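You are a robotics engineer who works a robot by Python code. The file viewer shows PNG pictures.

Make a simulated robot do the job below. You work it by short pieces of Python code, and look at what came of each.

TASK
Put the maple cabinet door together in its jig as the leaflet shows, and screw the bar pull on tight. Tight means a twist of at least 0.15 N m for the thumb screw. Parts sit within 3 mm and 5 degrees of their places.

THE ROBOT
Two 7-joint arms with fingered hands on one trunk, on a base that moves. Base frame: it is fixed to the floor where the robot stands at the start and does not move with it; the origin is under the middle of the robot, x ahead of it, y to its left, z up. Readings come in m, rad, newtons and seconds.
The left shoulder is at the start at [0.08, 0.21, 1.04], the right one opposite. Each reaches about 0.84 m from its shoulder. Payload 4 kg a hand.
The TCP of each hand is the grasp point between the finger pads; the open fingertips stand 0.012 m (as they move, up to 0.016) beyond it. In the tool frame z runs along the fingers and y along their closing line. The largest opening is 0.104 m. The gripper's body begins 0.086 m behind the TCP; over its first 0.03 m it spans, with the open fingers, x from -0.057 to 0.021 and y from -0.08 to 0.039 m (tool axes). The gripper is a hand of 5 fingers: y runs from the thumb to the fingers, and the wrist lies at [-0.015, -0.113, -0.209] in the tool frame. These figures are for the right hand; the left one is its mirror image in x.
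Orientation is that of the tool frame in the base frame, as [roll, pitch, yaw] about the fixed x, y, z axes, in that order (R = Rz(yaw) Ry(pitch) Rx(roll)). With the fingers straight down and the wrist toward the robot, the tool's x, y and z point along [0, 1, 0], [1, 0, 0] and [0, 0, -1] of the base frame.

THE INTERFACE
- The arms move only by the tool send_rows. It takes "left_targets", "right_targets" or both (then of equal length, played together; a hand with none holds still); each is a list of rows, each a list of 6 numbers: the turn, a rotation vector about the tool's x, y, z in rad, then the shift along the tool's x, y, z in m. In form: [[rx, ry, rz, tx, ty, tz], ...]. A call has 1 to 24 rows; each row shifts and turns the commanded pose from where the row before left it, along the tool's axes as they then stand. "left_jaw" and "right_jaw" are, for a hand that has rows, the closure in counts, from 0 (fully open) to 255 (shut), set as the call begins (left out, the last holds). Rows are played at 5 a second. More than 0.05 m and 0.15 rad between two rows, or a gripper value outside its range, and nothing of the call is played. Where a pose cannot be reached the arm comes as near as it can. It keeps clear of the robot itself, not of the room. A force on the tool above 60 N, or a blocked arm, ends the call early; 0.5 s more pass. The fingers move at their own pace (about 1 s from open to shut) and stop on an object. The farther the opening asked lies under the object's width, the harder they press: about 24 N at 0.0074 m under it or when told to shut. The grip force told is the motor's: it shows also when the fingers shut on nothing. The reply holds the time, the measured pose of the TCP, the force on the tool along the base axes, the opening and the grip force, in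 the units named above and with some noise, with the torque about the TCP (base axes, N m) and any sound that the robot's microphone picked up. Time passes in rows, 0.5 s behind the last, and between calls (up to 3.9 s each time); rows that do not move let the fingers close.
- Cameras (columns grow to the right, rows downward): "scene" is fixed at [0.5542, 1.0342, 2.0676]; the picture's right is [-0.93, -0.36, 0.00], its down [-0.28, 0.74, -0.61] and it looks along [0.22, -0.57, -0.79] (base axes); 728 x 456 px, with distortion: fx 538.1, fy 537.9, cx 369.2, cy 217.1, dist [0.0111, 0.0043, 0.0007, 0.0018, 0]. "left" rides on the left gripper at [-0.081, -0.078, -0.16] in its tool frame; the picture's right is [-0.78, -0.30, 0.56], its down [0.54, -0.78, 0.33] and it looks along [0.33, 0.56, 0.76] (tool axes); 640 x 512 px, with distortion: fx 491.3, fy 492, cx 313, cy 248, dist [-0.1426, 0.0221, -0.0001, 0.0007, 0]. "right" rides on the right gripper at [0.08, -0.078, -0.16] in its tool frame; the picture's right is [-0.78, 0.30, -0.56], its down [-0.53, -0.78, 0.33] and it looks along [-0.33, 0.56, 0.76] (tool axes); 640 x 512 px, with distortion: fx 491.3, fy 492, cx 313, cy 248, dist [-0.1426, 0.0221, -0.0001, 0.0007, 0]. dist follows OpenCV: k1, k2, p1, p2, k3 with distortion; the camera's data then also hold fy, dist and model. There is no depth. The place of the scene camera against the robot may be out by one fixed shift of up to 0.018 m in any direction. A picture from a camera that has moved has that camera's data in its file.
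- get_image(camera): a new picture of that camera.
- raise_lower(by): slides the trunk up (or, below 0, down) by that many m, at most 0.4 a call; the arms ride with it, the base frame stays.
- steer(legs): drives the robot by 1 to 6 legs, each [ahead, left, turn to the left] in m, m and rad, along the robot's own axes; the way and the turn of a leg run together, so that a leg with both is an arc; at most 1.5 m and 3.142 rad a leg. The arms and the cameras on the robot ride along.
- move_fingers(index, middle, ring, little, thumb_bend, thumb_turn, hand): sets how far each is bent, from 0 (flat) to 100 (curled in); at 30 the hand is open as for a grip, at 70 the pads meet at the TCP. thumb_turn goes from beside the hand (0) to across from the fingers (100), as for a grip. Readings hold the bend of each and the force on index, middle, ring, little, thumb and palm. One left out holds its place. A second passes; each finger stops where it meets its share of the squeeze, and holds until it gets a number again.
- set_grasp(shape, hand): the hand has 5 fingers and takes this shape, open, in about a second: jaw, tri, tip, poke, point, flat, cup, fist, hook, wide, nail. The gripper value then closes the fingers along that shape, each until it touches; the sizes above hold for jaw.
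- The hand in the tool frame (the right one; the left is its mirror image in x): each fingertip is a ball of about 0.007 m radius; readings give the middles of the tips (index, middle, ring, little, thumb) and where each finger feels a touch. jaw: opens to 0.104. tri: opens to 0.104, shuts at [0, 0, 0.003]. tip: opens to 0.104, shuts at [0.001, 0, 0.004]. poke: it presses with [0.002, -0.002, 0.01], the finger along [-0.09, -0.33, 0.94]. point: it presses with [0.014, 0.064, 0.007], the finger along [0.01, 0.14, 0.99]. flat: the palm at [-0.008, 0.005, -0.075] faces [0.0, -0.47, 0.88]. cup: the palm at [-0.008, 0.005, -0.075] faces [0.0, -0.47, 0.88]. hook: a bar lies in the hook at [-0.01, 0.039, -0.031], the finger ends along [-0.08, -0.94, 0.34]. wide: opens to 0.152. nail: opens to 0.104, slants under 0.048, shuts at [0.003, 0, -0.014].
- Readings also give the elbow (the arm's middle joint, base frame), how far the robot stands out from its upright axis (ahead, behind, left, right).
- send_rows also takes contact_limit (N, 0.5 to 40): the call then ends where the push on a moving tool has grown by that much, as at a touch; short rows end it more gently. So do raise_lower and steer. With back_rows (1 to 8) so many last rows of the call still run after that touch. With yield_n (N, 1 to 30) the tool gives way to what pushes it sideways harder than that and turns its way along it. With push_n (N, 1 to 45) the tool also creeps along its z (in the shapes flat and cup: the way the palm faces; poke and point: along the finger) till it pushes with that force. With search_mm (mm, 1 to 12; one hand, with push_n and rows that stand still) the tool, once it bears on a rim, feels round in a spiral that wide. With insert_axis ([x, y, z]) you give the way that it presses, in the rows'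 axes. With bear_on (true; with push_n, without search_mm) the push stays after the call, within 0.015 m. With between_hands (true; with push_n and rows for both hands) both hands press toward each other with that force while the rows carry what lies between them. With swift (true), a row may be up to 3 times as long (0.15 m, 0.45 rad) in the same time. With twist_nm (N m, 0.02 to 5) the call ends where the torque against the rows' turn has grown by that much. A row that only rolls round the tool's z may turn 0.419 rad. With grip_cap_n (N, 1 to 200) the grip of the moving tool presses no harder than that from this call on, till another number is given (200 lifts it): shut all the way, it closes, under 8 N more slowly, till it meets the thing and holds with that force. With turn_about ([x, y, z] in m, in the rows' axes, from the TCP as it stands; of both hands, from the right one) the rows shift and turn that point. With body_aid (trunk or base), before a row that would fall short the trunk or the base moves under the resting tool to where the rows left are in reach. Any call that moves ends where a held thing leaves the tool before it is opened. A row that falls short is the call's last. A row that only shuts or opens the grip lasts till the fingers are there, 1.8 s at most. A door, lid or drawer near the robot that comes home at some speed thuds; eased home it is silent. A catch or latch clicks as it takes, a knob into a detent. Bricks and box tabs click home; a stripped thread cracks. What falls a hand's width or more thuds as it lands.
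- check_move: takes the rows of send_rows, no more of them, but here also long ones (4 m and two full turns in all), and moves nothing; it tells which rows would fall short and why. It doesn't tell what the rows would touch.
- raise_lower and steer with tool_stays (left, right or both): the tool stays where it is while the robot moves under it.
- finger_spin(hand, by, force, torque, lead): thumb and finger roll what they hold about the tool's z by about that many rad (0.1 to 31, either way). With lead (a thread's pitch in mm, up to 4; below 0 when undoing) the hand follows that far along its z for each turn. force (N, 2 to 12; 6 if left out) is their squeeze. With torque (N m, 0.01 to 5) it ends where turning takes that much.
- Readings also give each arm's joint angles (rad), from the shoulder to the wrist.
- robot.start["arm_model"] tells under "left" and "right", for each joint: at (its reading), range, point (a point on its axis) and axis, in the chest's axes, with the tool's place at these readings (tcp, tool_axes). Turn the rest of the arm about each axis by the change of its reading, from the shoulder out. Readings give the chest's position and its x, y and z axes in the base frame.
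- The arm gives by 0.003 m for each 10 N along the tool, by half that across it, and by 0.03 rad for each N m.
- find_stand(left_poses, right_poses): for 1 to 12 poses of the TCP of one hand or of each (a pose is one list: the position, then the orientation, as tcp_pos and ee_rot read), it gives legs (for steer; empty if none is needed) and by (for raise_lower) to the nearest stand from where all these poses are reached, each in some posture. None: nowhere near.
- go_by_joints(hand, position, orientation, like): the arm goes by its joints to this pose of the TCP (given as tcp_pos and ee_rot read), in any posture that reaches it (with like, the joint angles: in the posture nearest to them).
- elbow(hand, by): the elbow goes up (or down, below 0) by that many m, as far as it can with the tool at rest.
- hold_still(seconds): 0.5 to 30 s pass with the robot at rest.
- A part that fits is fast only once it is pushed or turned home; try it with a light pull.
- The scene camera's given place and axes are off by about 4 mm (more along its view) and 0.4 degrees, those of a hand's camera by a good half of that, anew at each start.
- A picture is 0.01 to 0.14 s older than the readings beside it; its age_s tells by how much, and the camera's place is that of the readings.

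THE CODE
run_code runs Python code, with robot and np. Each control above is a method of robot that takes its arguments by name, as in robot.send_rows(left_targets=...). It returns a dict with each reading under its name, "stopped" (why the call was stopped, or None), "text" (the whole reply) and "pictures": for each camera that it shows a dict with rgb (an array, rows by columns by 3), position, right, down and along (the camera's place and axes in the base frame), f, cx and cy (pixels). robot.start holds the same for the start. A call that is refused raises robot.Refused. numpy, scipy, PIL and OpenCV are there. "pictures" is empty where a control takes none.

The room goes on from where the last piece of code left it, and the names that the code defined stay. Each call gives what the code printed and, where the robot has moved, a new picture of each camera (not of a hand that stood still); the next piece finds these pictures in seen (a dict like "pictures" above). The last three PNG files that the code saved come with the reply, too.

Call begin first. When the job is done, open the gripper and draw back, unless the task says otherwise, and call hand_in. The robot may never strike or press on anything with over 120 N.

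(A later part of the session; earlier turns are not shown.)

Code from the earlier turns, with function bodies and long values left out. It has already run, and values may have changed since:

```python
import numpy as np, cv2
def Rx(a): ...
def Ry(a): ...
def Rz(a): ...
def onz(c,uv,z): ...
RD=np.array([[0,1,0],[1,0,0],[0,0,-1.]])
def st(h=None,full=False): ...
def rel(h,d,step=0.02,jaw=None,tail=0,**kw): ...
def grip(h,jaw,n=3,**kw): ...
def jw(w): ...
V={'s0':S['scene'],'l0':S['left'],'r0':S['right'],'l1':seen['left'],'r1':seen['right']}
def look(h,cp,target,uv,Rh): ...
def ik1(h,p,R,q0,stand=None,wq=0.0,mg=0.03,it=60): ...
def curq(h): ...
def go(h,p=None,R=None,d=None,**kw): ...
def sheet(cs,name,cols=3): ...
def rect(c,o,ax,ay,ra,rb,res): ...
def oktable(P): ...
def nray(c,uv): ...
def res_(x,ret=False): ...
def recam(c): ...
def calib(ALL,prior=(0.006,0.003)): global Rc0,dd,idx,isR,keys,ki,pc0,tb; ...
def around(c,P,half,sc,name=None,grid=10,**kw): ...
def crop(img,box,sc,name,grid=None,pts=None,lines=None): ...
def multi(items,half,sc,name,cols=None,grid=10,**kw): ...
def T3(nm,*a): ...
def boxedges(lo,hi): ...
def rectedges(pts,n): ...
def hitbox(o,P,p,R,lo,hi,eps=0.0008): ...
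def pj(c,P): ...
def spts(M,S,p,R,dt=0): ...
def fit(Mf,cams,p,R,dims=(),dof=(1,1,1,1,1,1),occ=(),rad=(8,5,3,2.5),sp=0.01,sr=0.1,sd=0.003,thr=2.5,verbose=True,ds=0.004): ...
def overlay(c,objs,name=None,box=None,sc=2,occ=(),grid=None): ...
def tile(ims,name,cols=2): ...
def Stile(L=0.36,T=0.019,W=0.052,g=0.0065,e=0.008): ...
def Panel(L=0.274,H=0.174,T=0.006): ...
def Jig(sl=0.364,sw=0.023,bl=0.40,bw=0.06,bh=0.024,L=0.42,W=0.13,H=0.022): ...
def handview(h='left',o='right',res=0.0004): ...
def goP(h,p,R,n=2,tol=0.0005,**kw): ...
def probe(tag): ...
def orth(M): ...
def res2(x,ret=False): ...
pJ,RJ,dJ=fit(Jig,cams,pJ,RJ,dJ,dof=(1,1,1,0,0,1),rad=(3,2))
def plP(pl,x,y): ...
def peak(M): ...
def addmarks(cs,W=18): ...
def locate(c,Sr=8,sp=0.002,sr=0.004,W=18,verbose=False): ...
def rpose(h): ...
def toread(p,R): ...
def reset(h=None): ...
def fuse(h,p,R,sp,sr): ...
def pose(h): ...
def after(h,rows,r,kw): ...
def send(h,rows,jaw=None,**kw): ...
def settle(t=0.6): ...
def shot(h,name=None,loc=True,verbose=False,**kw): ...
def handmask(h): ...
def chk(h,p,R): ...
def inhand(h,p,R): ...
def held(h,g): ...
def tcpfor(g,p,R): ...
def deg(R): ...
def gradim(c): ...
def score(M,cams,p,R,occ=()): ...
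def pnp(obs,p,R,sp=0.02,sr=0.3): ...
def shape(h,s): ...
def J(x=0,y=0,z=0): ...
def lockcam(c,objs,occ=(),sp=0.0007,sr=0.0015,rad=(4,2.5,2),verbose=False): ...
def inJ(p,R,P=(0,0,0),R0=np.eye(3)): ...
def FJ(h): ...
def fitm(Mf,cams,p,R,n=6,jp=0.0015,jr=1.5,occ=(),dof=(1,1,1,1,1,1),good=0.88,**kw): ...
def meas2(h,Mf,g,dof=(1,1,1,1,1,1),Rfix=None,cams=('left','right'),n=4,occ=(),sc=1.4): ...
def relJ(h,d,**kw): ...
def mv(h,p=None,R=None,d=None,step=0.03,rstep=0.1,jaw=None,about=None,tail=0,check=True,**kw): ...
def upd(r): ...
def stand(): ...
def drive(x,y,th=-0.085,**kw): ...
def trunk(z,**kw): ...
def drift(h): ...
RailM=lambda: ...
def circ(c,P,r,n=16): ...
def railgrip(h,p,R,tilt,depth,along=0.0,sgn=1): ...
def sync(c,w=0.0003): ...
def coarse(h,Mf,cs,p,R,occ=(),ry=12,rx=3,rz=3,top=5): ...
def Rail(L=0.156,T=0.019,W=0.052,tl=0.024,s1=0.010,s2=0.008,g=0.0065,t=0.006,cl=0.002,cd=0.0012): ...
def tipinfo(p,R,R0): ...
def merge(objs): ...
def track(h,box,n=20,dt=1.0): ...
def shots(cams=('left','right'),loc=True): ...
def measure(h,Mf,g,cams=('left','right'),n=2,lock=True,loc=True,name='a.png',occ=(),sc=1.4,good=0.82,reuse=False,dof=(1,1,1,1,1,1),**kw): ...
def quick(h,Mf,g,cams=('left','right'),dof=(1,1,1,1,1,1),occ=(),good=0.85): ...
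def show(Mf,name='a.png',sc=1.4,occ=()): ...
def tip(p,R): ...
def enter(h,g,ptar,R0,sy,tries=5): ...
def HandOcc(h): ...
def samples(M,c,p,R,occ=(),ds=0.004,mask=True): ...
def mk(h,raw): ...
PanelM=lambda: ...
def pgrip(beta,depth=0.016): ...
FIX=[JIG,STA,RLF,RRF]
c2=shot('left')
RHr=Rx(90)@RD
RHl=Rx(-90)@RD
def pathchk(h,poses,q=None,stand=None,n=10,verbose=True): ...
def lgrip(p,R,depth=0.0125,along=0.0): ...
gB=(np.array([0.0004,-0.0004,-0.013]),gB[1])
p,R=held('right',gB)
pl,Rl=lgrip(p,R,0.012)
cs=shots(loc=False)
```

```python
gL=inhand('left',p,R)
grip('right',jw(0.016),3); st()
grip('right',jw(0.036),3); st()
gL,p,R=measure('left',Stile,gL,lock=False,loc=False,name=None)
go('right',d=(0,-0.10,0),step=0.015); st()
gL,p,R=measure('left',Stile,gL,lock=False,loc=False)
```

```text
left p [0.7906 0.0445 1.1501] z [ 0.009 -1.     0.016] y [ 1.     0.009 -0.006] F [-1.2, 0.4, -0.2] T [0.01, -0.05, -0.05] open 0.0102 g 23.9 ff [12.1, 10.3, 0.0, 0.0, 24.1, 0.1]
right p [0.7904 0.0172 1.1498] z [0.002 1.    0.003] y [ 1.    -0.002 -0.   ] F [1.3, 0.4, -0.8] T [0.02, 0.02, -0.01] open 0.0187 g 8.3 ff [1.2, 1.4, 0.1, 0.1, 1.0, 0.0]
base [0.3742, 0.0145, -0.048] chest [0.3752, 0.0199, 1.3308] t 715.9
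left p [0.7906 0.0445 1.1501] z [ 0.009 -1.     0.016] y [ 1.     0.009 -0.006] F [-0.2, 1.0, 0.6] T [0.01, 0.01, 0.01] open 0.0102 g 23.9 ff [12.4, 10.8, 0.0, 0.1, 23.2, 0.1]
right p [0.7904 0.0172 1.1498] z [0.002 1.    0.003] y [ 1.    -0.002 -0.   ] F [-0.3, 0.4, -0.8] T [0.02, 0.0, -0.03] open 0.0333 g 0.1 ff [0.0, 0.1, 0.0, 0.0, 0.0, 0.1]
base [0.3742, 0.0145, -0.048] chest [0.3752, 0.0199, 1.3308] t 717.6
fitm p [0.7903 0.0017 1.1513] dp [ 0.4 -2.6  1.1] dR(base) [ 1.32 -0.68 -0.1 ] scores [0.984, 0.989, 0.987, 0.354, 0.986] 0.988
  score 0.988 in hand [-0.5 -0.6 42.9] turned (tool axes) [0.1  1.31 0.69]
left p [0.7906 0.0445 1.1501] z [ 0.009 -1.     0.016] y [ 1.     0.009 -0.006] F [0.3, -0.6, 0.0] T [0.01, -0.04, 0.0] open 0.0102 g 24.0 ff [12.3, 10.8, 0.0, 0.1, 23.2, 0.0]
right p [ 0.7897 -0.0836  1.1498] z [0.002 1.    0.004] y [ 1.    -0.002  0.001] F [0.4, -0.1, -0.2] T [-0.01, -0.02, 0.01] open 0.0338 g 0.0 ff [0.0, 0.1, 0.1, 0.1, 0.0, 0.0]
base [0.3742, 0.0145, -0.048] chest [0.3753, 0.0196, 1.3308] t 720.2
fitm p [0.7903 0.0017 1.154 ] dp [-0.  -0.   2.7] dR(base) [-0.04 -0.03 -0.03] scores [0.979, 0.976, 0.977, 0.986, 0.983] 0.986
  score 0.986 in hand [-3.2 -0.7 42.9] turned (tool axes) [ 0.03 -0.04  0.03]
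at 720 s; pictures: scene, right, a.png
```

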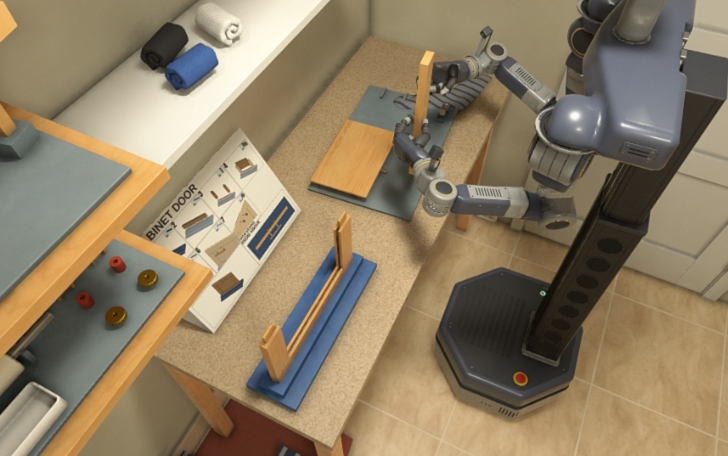

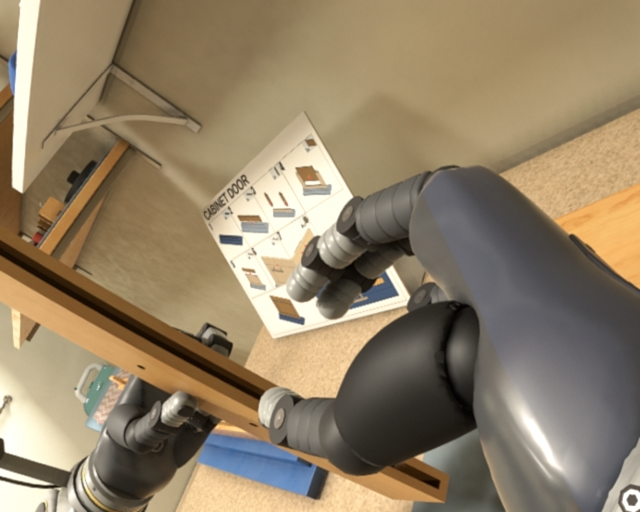

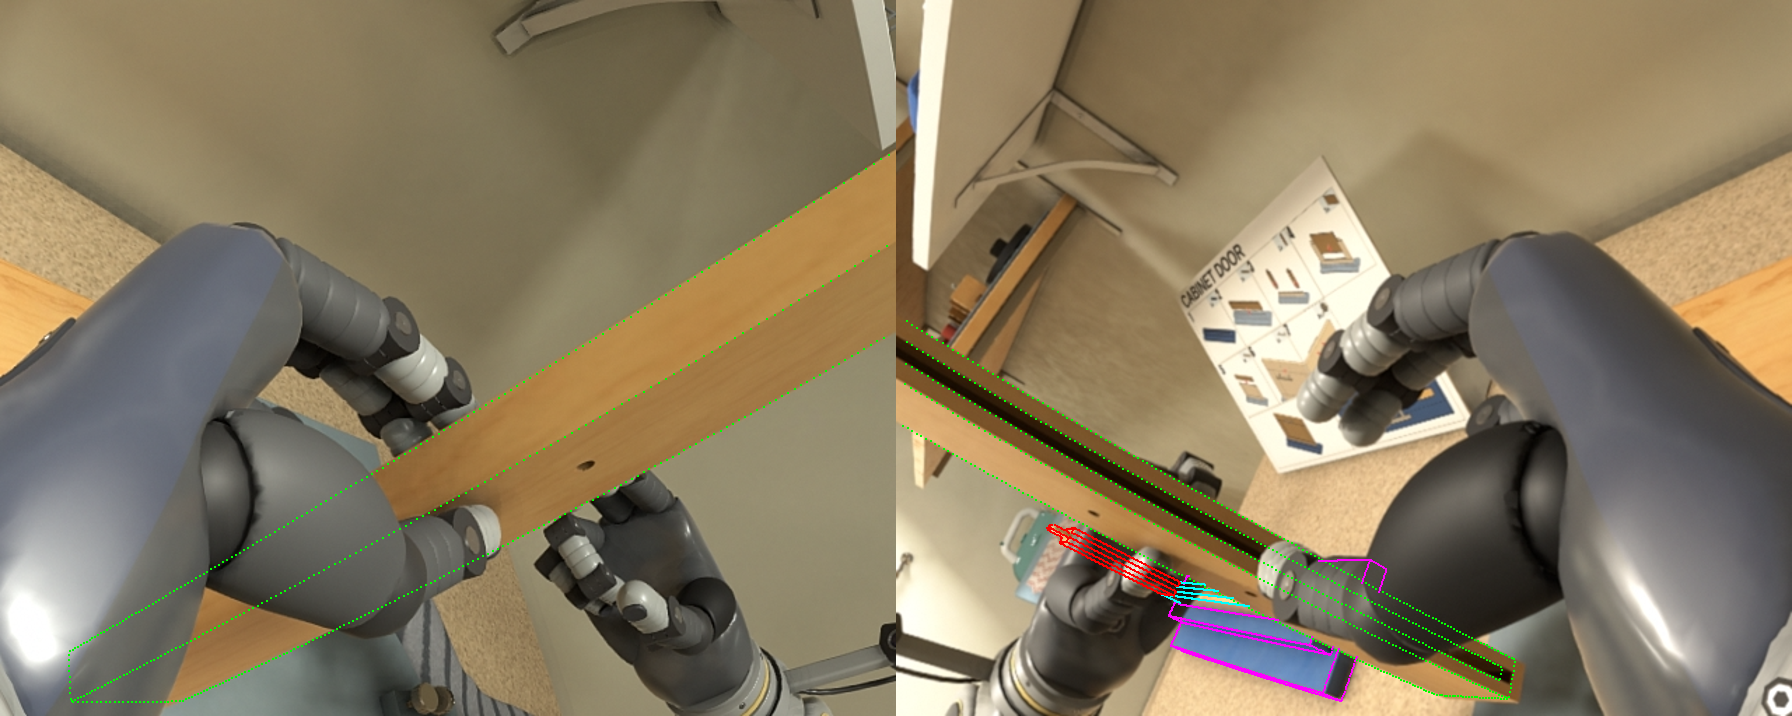

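```python
gL=(np.array([0.0005,-0.0007,0.0429]),gL[1])
go('right',(0.76,-0.22,1.15),Rx(60)@RD)
go('left',(0.78,0.07,1.13),Rx(-45)@RD,step=0.015,rstep=0.05); st('left')
gL,p,R=measure('left',Stile,gL,lock=False,name=None)
go('left',(0.775,0.12,1.04),RD,step=0.015,rstep=0.05); st('left',True)
gL,p,R=measure('left',Stile,gL,lock=False)
```

```text
left p [0.7803 0.0696 1.1306] z [-0.001 -0.706 -0.708] y [ 1.    -0.002  0.001] F [0.5, -0.1, 0.2] T [0.0, 0.02, 0.02] open 0.0103 g 24.0 ff [13.0, 9.6, 0.1, 0.0, 22.7, 0.0]
fitm p [0.7789 0.0426 1.1   ] dp [-0.8  3.5 -0.1] dR(base) [-0.88  0.36  0.8 ] scores [0.992, 0.992, 0.999, 0.905, 0.999] 0.999
  score 0.999 in hand [ 3.  -1.5 40.5] turned (tool axes) [-0.31 -0.88 -0.82]
left p [0.7765 0.1204 1.0397] z [ 0.001 -0.001 -1.   ] y [ 1.    -0.001  0.001] F [0.3, -0.4, 0.1] T [-0.01, 0.01, -0.01] open 0.0104 g 24.2 ff [13.1, 10.3, 0.1, 0.0, 23.4, 0.0]
   q [0.897, 0.532, -1.503, 2.218, 0.096, -1.751, 0.824] elbow [0.5484, 0.3526, 1.074] bend [65.0, 66.0, 100.0, 100.0, 64.0, 100.0] 
   tips [[-0.0092, 0.0115, 0.0042], [0.0086, 0.012, 0.0033], [0.0243, -0.0039, -0.0654], [0.0372, -0.0061, -0.0707], [0.0003, -0.0159, 0.0033]] 
base [0.3742, 0.0145, -0.048] chest [0.3744, 0.018, 1.3299] t 731.6
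fitm p [0.7745 0.1273 0.9972] dp [ 0.2  3.5 -1.5] dR(base) [-0.96  0.58 -0.58] scores [0.92, 0.982, 0.982, 0.983, 0.979] 0.983
  score 0.983 in hand [ 6.6 -1.3 42. ] turned (tool axes) [ 0.58 -0.96  0.58]
at 732 s; pictures: scene, right, left, a.png
```

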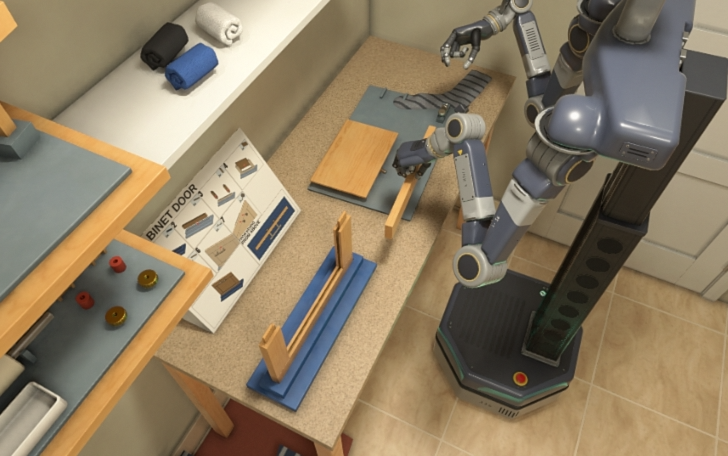

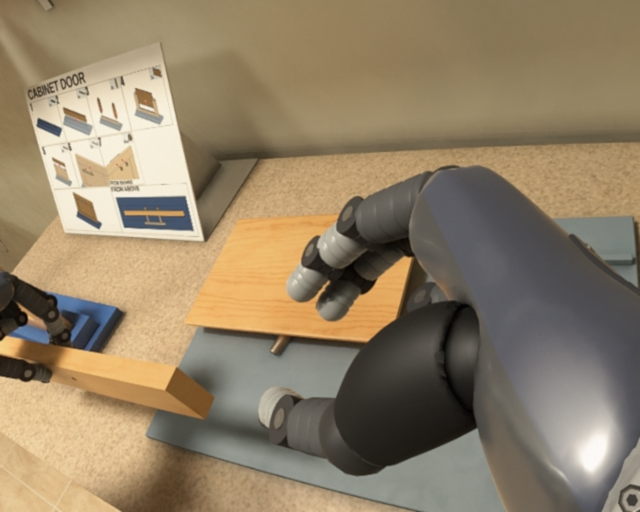

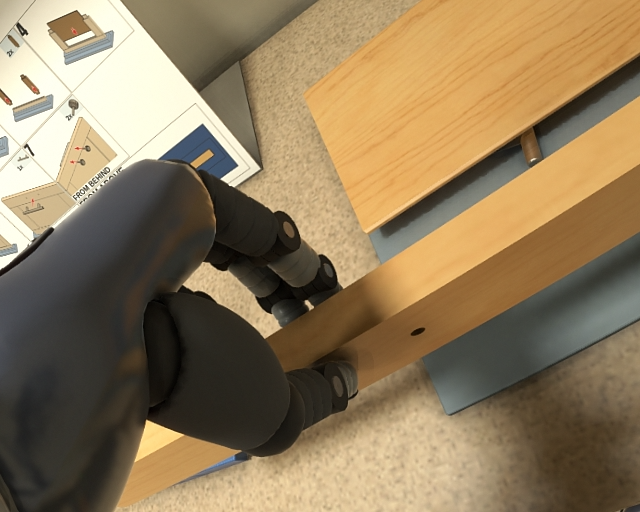

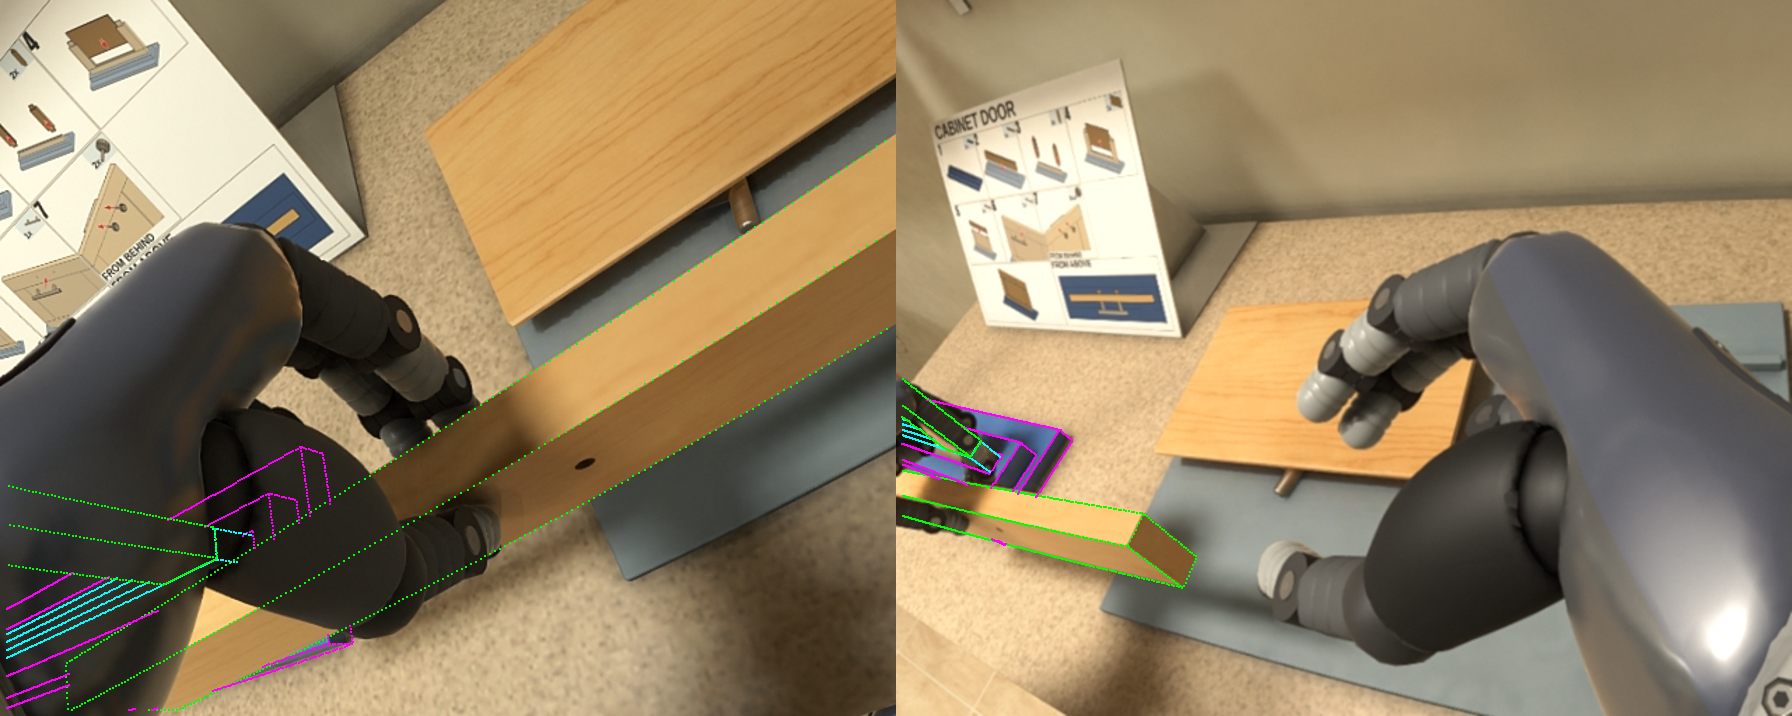

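```python
RBd=RJ@Rx(180); pk=J(-0.112,-0.08,0); pk[2]=0.860
pt,Rt=tcpfor(gL,pk+[0,0,0.13],RBd); print(pt,deg(Rt@RD.T))
go('left',(pt[0]-0.01,0.25,pt[2]),Rt,step=0.02); go('left',pt,Rt,step=0.02)
# right hand as observer
pr,Rr=look('right',(0.66,0.02,1.12),pk+[0,0,0.03],(170,260),Rx(55)@RD); print(pr,deg(Rr@RD.T),chk('right',pr,Rr))
```

```text
[0.7656 0.4397 1.032 ] [ 0.4  -0.54 -5.21]
[0.7006 0.1516 0.9793] [67.04 10.46 10.53] every row is in reach
at 737 s; pictures: scene, left
```

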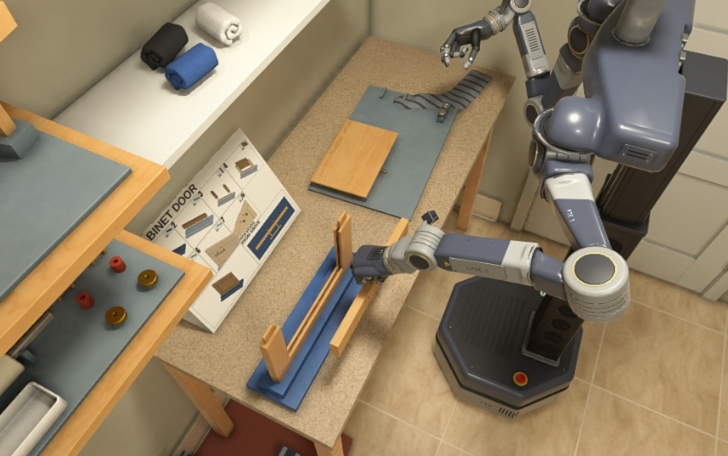

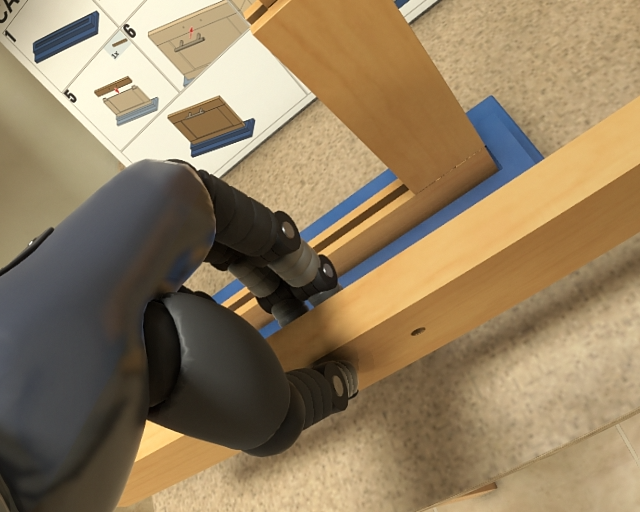

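```python
go('right',pr+[0.0,-0.04,0.02],Rr)
pt,Rt=tcpfor(gL,pk+[0,0,0.015],RBd); go('left',pt,Rt,step=0.015)
gL,p,R=measure('left',Stile,gL); print(p-pk,deg(R@RBd.T)); st()
```

```text
fitm p [0.7647 0.4426 0.8771] dp [-1.5 -4.4  2.5] dR(base) [-0.71 -0.03 -0.39] scores [0.981, 0.982, 0.982, 0.982, 0.983] 0.981
  score 0.981 in hand [ 2.1 -2.4 39.5] turned (tool axes) [-0.1  -0.71  0.38]
[-0.0006 -0.0041  0.0171] [-0.67 -0.03 -0.59]
left p [0.7665 0.44   0.9166] z [ 0.01   0.007 -1.   ] y [ 0.995 -0.094  0.009] F [-0.8, 0.2, 0.3] T [0.0, -0.01, -0.01] open 0.0104 g 24.1 ff [13.0, 10.3, 0.0, 0.1, 23.4, 0.0]
right p [0.6992 0.1096 1.    ] z [-0.23   0.893 -0.386] y [ 0.972  0.231 -0.045] F [0.4, -0.8, 0.9] T [0.0, -0.01, -0.01] open 0.0337 g 0.1 ff [0.0, 0.0, 0.1, 0.0, 0.1, 0.1]
base [0.3742, 0.0145, -0.048] chest [0.3744, 0.0215, 1.3287] t 745.1
at 745 s; pictures: scene, right, left, a.png
```

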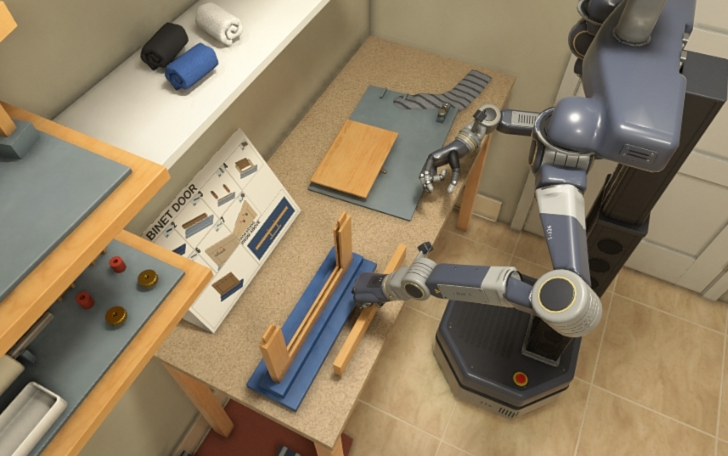

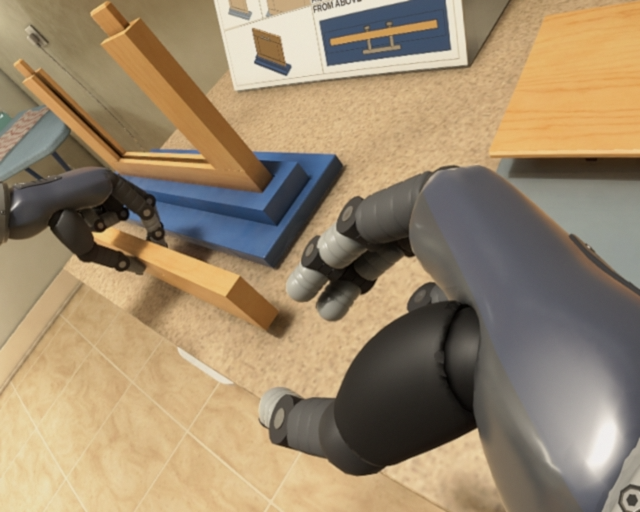

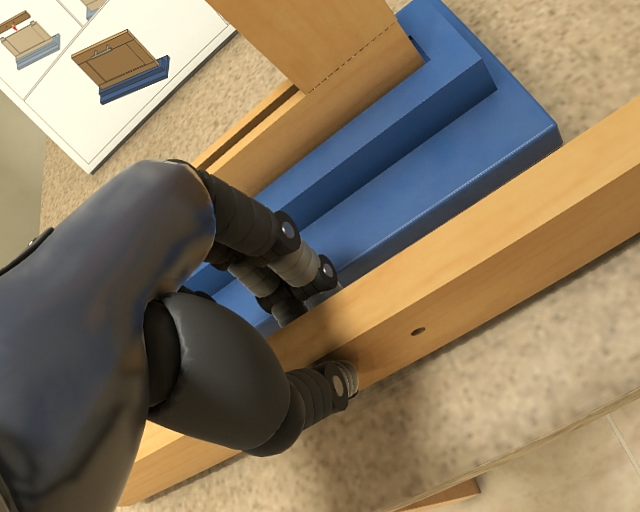

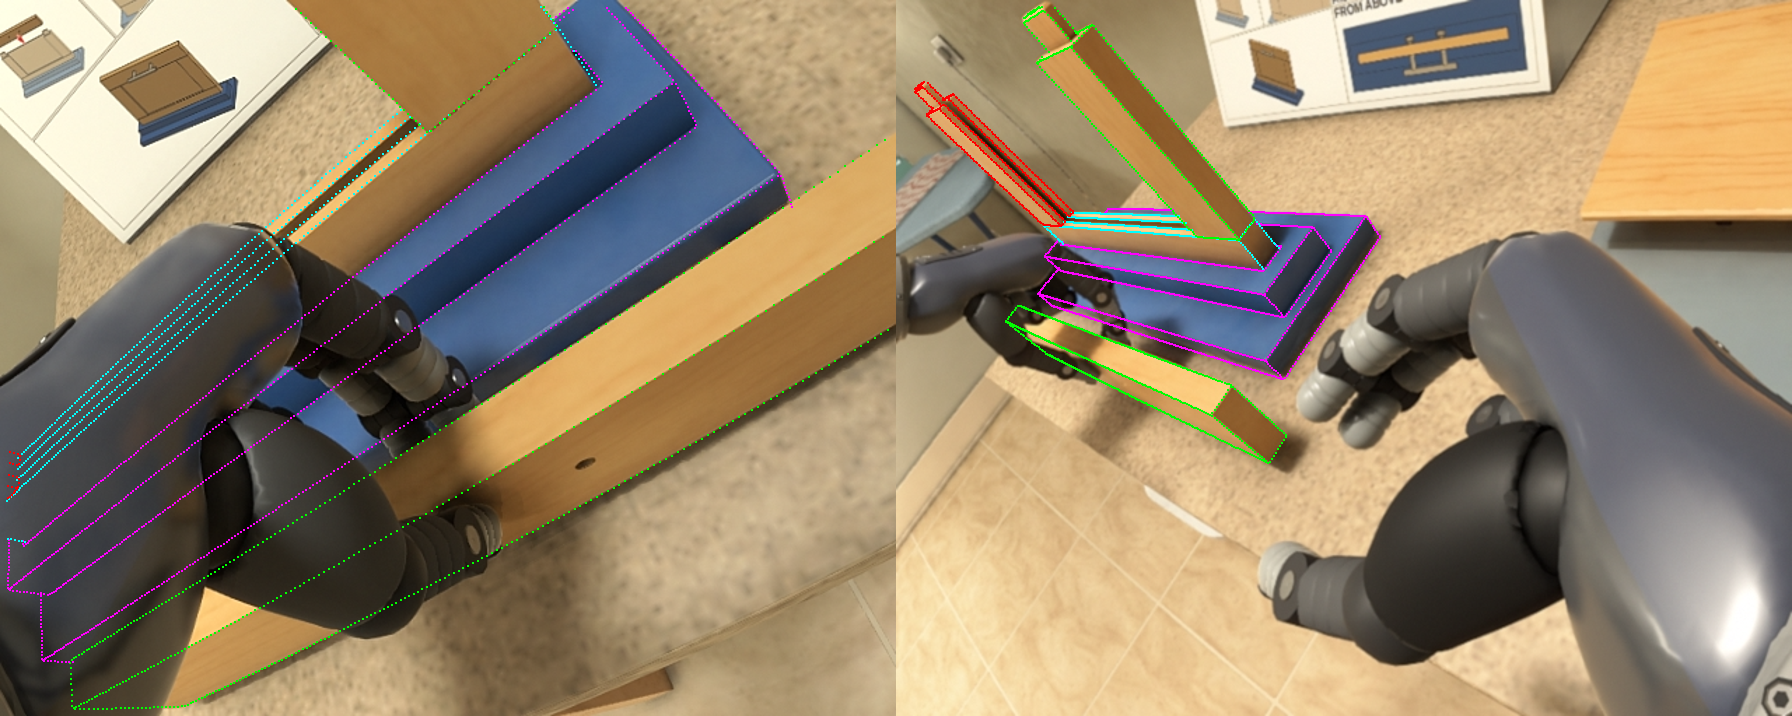

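```python
pt,Rt=tcpfor(gL,pk+[0,-0.004,0.005],RBd); go('left',pt,Rt,step=0.006)
r=rel('left',[0,0,-0.012],step=0.002,contact_limit=3.5); settle(); st('left')
gL,p,R=quick('left',Stile,gL); print(p-pk,deg(R@RBd.T))
if abs(p[2]-0.860)<0.002:
    grip('left',jw(0.016),3); grip('left',jw(0.036),3); st('left')
    rel('left',[0,0,0.05],step=0.01); settle()
    cs=shots(); pB2,RB2=fitm(Stile,cs,p,R,occ=FIX); print(pB2,deg(RB2@RBd.T))
    tile([overlay(c,[(Stile(),pB2,RB2)]+FIX,sc=1.4) for c in cs],'a.png')
```

```text
>> stopped in row 5 (left hand): the force on the tool changed by as much as was asked
left p [0.7679 0.4386 0.9006] z [ 0.012  0.014 -1.   ] y [ 0.997 -0.082  0.011] F [-0.7, 0.4, 1.1] T [-0.01, -0.01, -0.03] open 0.0104 g 23.7 ff [13.2, 9.9, 0.0, 0.0, 23.3, 0.0]
[ 0.001  -0.0042  0.0001] [-0.51  0.06  0.38]
left p [0.7673 0.4386 0.9006] z [ 0.011  0.015 -1.   ] y [ 0.997 -0.082  0.01 ] F [0.3, 0.2, -0.8] T [-0.02, -0.01, -0.02] open 0.0357 g 0.1 ff [0.0, 0.1, 0.0, 0.1, 0.0, 0.0]
fitm p [0.7668 0.4449 0.8599] dp [ 0.5  2.5 -0.2] dR(base) [0.6  0.02 0.16] scores [0.975, 0.974, 0.975, 0.975, 0.976, 0.975, 0.974, 0.974, 0.966] 0.976
[0.7668 0.4449 0.8599] [0.09 0.08 0.54]
at 754 s; pictures: scene, left, a.png
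```

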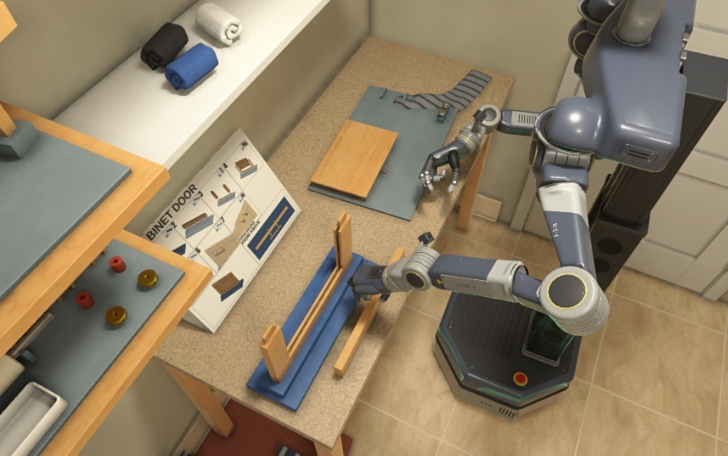

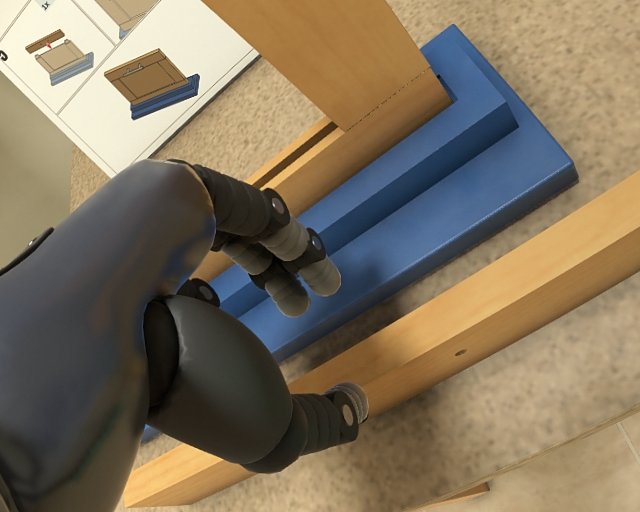

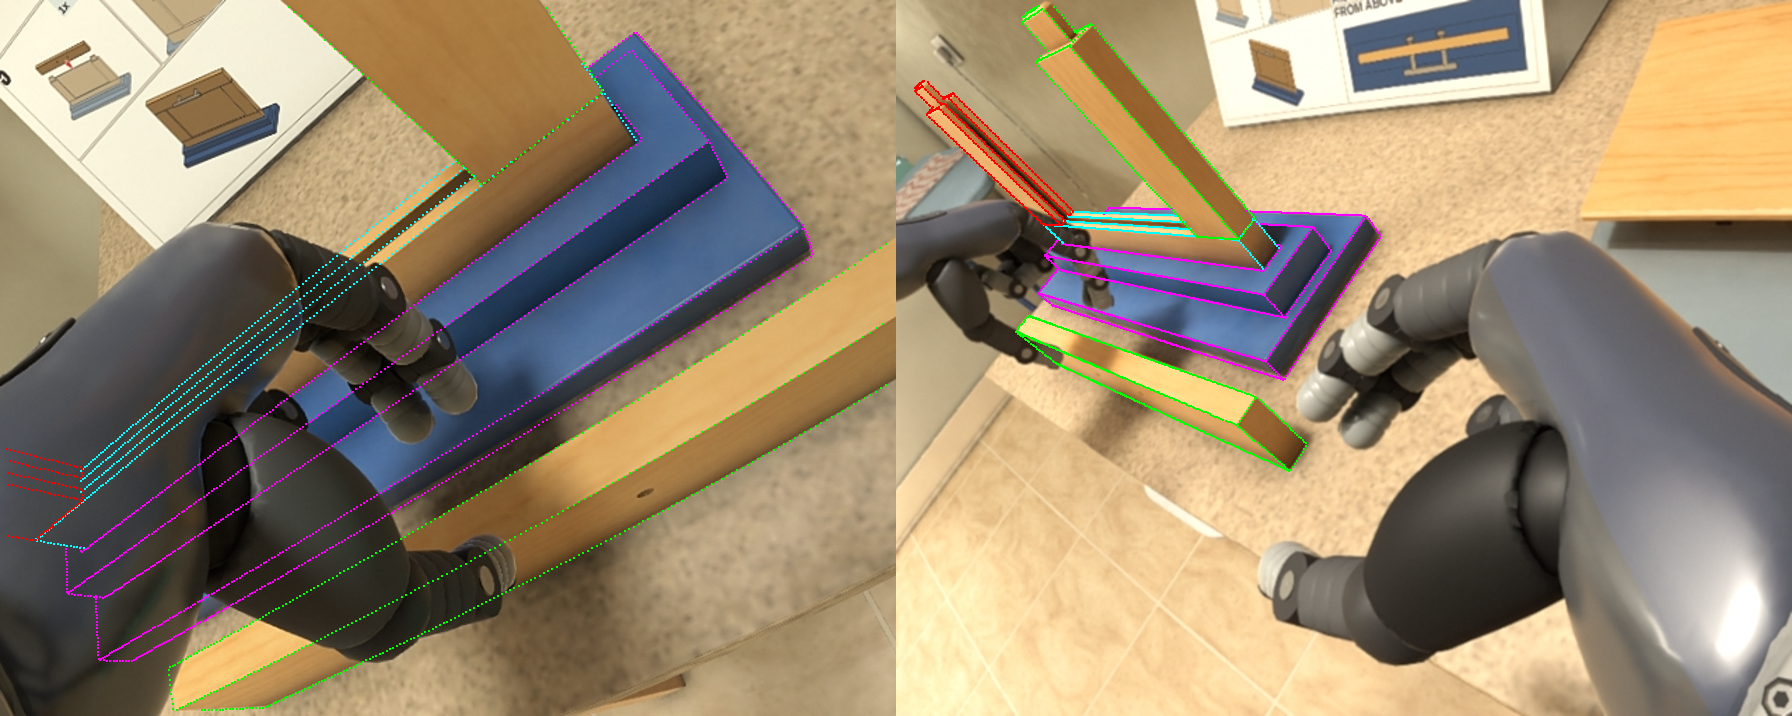

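```python
PARK=(Stile(),pB2,RB2)
go('left',d=(-0.01,0,0.06))
tgt=np.array([0.91,-0.01,0.885])
for cp,Rh in [((0.62,-0.06,0.96),Ry(-60)@RD),((0.62,-0.06,0.96),Ry(-80)@RD),((0.62,-0.10,0.97),Rx(0)@Ry(-70)@RD)]:
  for px in [(170,230),(150,400),(200,330)]:
    pr,Rr=look('right',cp,tgt,px,Rh); q,e=ik1('right',pr,Rr,curq('right'),wq=0.1); print(cp,px,pr,'z',Rr[:,2].round(2),'y',Rr[:,1].round(2),'wrist',(pr+Rr@[-0.015,-0.113,-0.209]).round(3),round(e,4))
```

```text
(0.62, -0.06, 0.96) (170, 230) [ 0.8049 -0.0961  0.9029] z [ 0.7   0.21 -0.68] y [0.67 0.13 0.73] wrist [ 0.586 -0.169  0.961] 0.0
(0.62, -0.06, 0.96) (150, 400) [ 0.8165 -0.0713  0.9553] z [ 0.83  0.37 -0.42] y [0.42 0.07 0.91] wrist [ 0.601 -0.17   0.938] 0.0
(0.62, -0.06, 0.96) (200, 330) [ 0.8137 -0.066   0.9255] z [ 0.75  0.37 -0.56] y [0.55 0.13 0.82] wrist [ 0.602 -0.172  0.947] 0.0
(0.62, -0.06, 0.96) (170, 230) [ 0.8052 -0.0962  0.9039] z [ 0.71  0.2  -0.68] y [0.67 0.14 0.73] wrist [ 0.586 -0.169  0.962] 0.0
(0.62, -0.06, 0.96) (150, 400) [ 0.8165 -0.0717  0.9549] z [ 0.83  0.37 -0.41] y [0.42 0.07 0.91] wrist [ 0.6   -0.17   0.937] 0.0
(0.62, -0.06, 0.96) (200, 330) [ 0.8136 -0.0662  0.9251] z [ 0.75  0.37 -0.55] y [0.55 0.12 0.83] wrist [ 0.601 -0.171  0.946] 0.0
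(0.62, -0.1, 0.97) (170, 230) [ 0.8066 -0.1121  0.9086] z [ 0.66  0.3  -0.69] y [0.66 0.21 0.72] wrist [ 0.6   -0.212  0.972] 0.0
(0.62, -0.1, 0.97) (150, 400) [ 0.8162 -0.0874  0.9592] z [ 0.77  0.48 -0.43] y [0.44 0.1  0.89] wrist [ 0.613 -0.211  0.945] 0.0
(0.62, -0.1, 0.97) (200, 330) [ 0.8119 -0.0815  0.93  ] z [ 0.68  0.47 -0.57] y [0.55 0.18 0.81] wrist [ 0.615 -0.213  0.955] 0.0
at 756 s; pictures: scene, left
```

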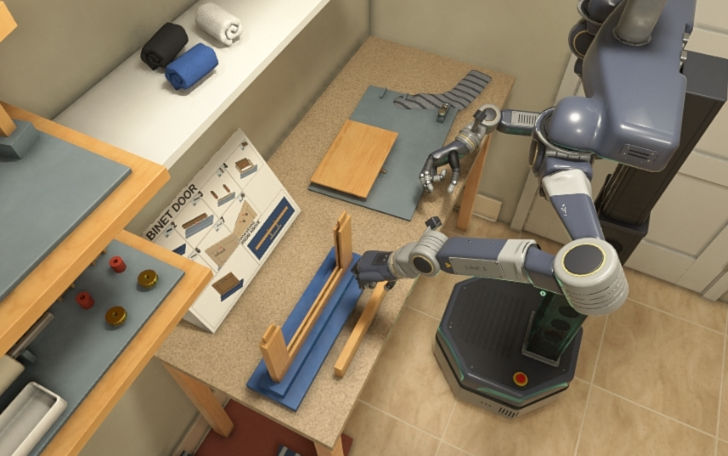

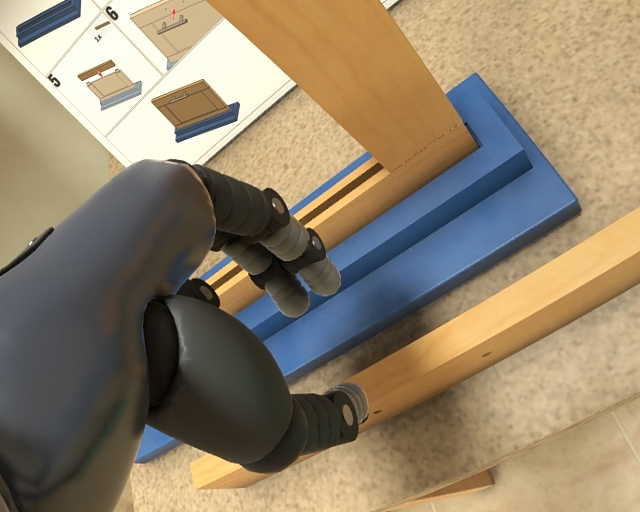

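```python
pr,Rr=look('right',(0.62,-0.06,0.96),tgt,(150,400),Ry(-60)@RD)
go('right',(0.76,-0.07,1.0),Rr); go('right',pr,Rr,step=0.015,contact_limit=5)
c=shot('right','P1'); crop(c,(0,200,330,512),3.5,'a.png',grid=20)
pl,Rl=look('left',(0.72,0.30,1.05),(0.92,0.02,0.885),(480,260),Rz(-40)@Ry(-30)@RD); print(pl,Rl[:,2],Rl[:,1],pl+Rl@[0.015,-0.113,-0.209],chk('left',pl,Rl))
```

```text
[0.8694 0.2066 0.9677] [ 0.2756 -0.5961 -0.7542] [ 0.5086 -0.5753  0.6406] [0.7665 0.4046 1.0508] every row is in reach
at 764 s; pictures: scene, right, a.png
```

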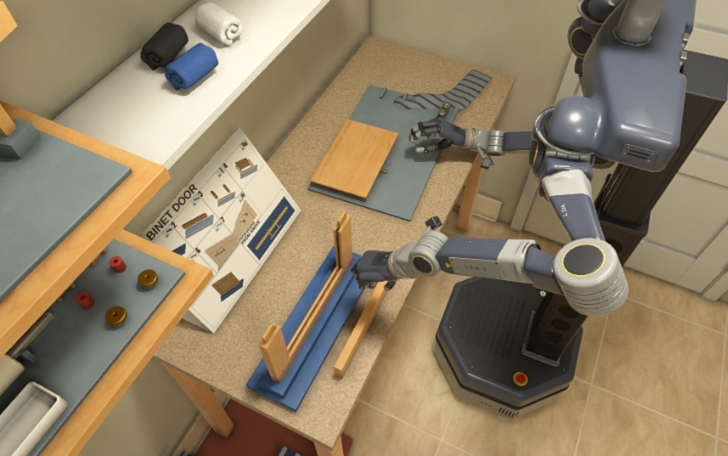

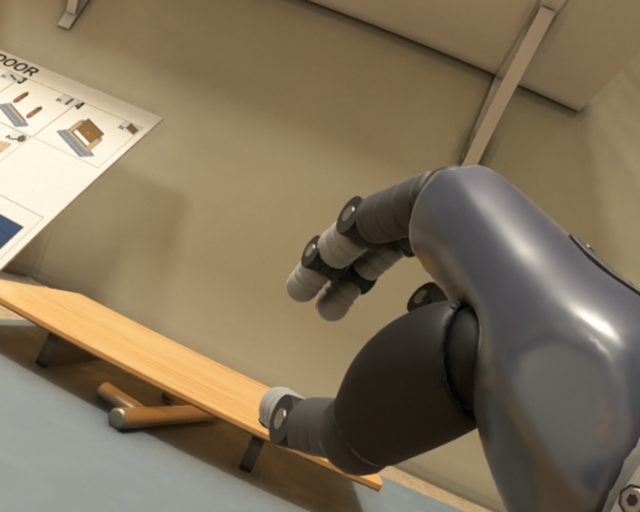

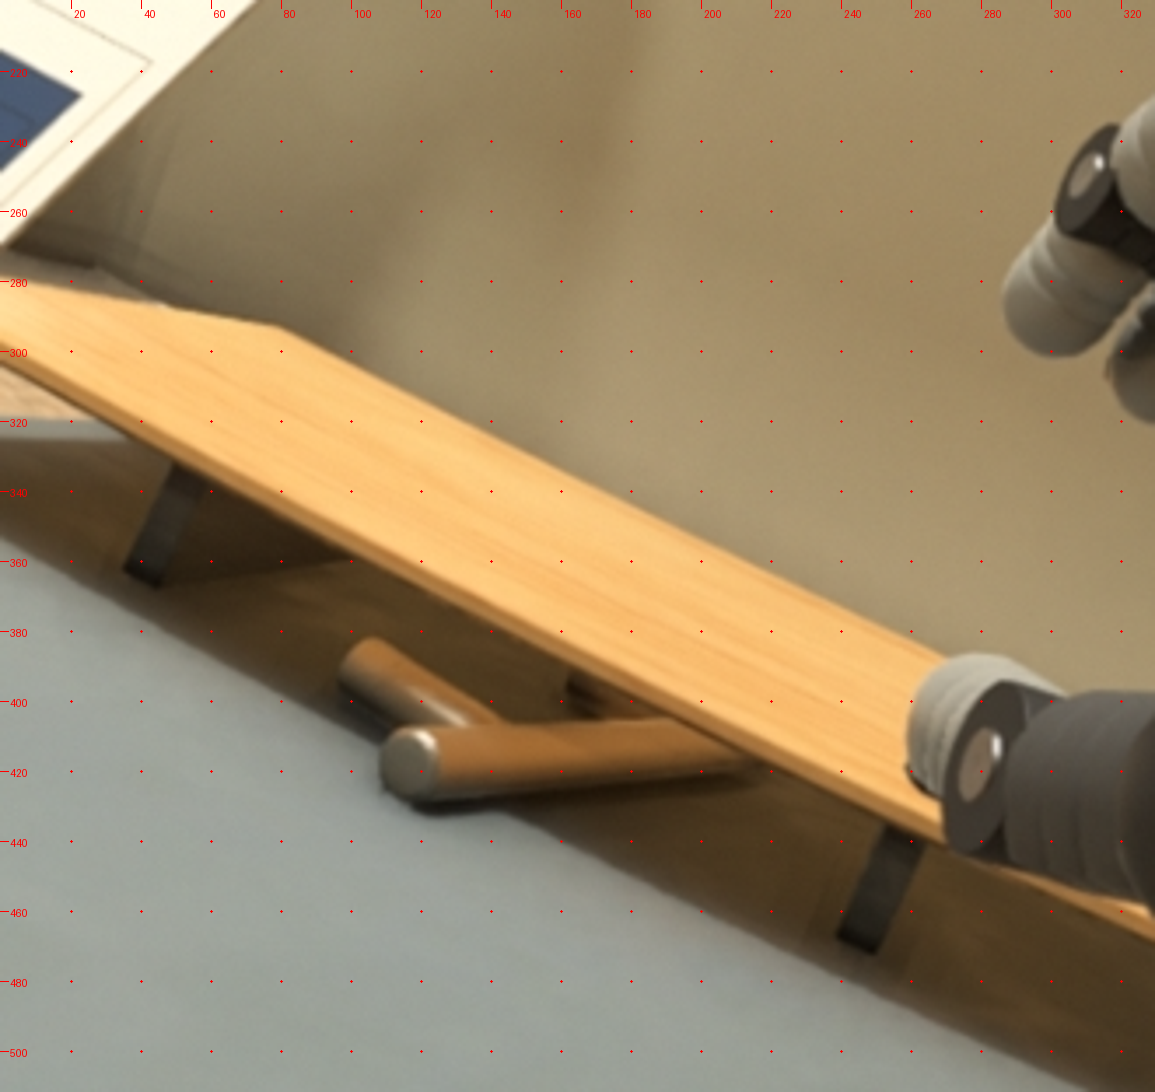

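```python
pl,Rl=look('left',(0.66,0.16,1.01),(0.91,0.0,0.885),(490,290),Rz(-20)@Ry(-35)@RD); print(pl,Rl[:,2],Rl[:,1],pl+Rl@[0.015,-0.113,-0.209],chk('left',pl,Rl))
go('right',d=(-0.02,-0.06,0.02))
go('left',(0.75,0.30,1.03)); go('left',(0.77,0.20,1.01),Rl); go('left',pl,Rl,step=0.015)
c2=shot('left','P2'); crop(c2,(330,150,640,460),3.5,'a.png',grid=20)
c=V['P1']
for n,uv,z in [('end',(116,417),0.877),('bar',(205,412),0.877),('post',(104,389),0.877),('batL',(40,365),0.872),('batR',(244,470),0.872)]: print(n,onz(c,uv,z))
```

```text
[0.8402 0.1228 0.9471] [ 0.5423 -0.4916 -0.6814] [ 0.6123 -0.3241  0.7212] [0.6663 0.2743 1.0061] every row is in reach
Traceback (most recent call last):
  File "code109", line 3, in <module>
    go('left',(0.75,0.30,1.03)); go('left',(0.77,0.20,1.01),Rl); go('left',pl,Rl,step=0.015)
                                 ~~^^^^^^^^^^^^^^^^^^^^^^^^^^^^
RuntimeError: left hand would fall short: row 10 (row 10: joint 3, 7 at its end (1 is at the shoulder); short by 0.01 m and 0.105 rad; another posture of the arm reaches the last pose; with body_aid the robot looks for a place from which the rows are in reach)
at 768 s; pictures: scene, right, left
```

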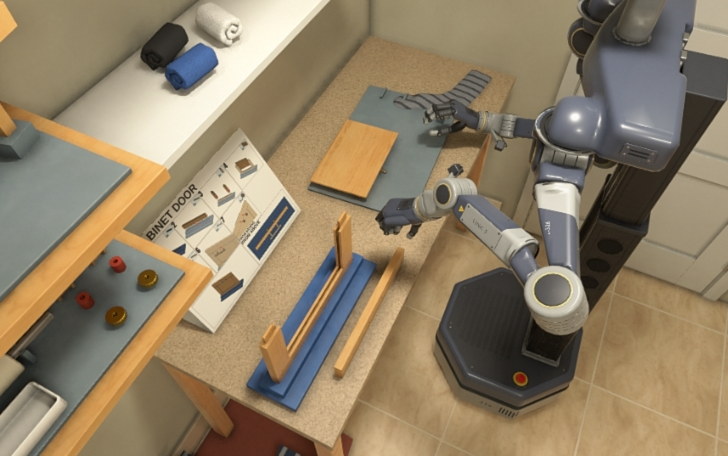

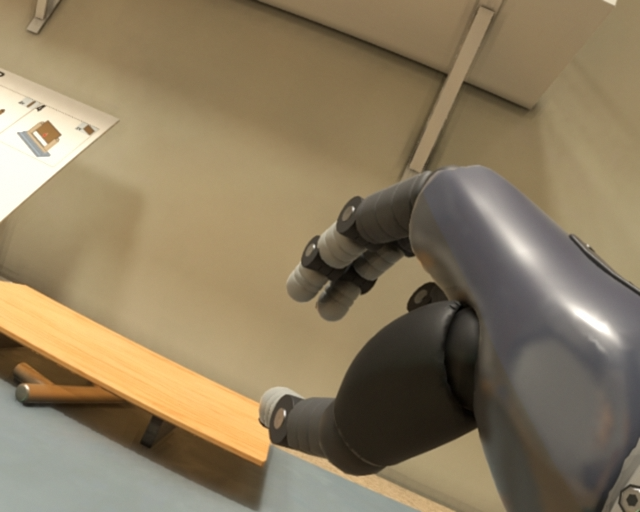

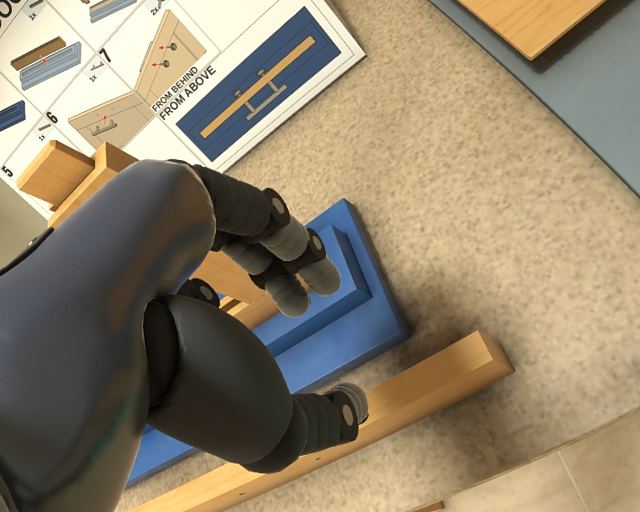

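```python
st('left',True)
r=upd(robot.elbow(hand='left',by=-0.25)); reset('left'); settle(); st('left',True)
print(chk('left',(0.77,0.20,1.01),Rl))
```

```text
left p [0.7497 0.2987 1.0301] z [ 0.011  0.019 -1.   ] y [ 0.997 -0.083  0.01 ] F [0.1, 0.3, -0.4] T [0.03, -0.02, 0.0] open 0.0357 g 0.0 ff [0.0, 0.1, 0.0, 0.0, 0.0, 0.0]
   q [1.716, 1.395, -1.969, 2.276, 0.696, -0.892, 0.801] elbow [0.415, 0.5219, 1.2839] bend [56.0, 56.0, 95.0, 96.0, 57.0, 100.0] 
   tips [[-0.0091, 0.0249, 0.0038], [0.0077, 0.0249, 0.0037], [0.025, -0.007, -0.0567], [0.0371, -0.0079, -0.0619], [0.0003, -0.0257, 0.0033]] 
base [0.3742, 0.0145, -0.048] chest [0.3732, 0.0213, 1.3297] t 767.7
  >> left hand out of reach, approached as far as the arm can: row 1
left p [0.7495 0.2981 1.0303] z [ 0.011  0.019 -1.   ] y [ 0.997 -0.083  0.01 ] F [0.4, -0.5, 0.7] T [0.0, 0.06, 0.02] open 0.0357 g 0.1 ff [0.0, 0.1, 0.1, 0.0, 0.0, 0.0]
   q [1.862, 0.984, -1.819, 2.278, 0.696, -1.176, 0.415] elbow [0.3852, 0.4654, 1.1643] bend [56.0, 56.0, 95.0, 96.0, 57.0, 100.0] 
   tips [[-0.0091, 0.0249, 0.0038], [0.0077, 0.0249, 0.0037], [0.025, -0.007, -0.0567], [0.0371, -0.0079, -0.0619], [0.0003, -0.0257, 0.0033]] 
base [0.3742, 0.0145, -0.048] chest [0.372, 0.0203, 1.3298] t 769.5
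left hand would fall short: row 12 (row 12: joint 3, 7 at its end (1 is at the shoulder); short by 0.006 m and 0.087 rad; another posture of the arm reaches the last pose; with body_aid the robot looks for a place from which the rows are in reach)
at 769 s; pictures: scene
```

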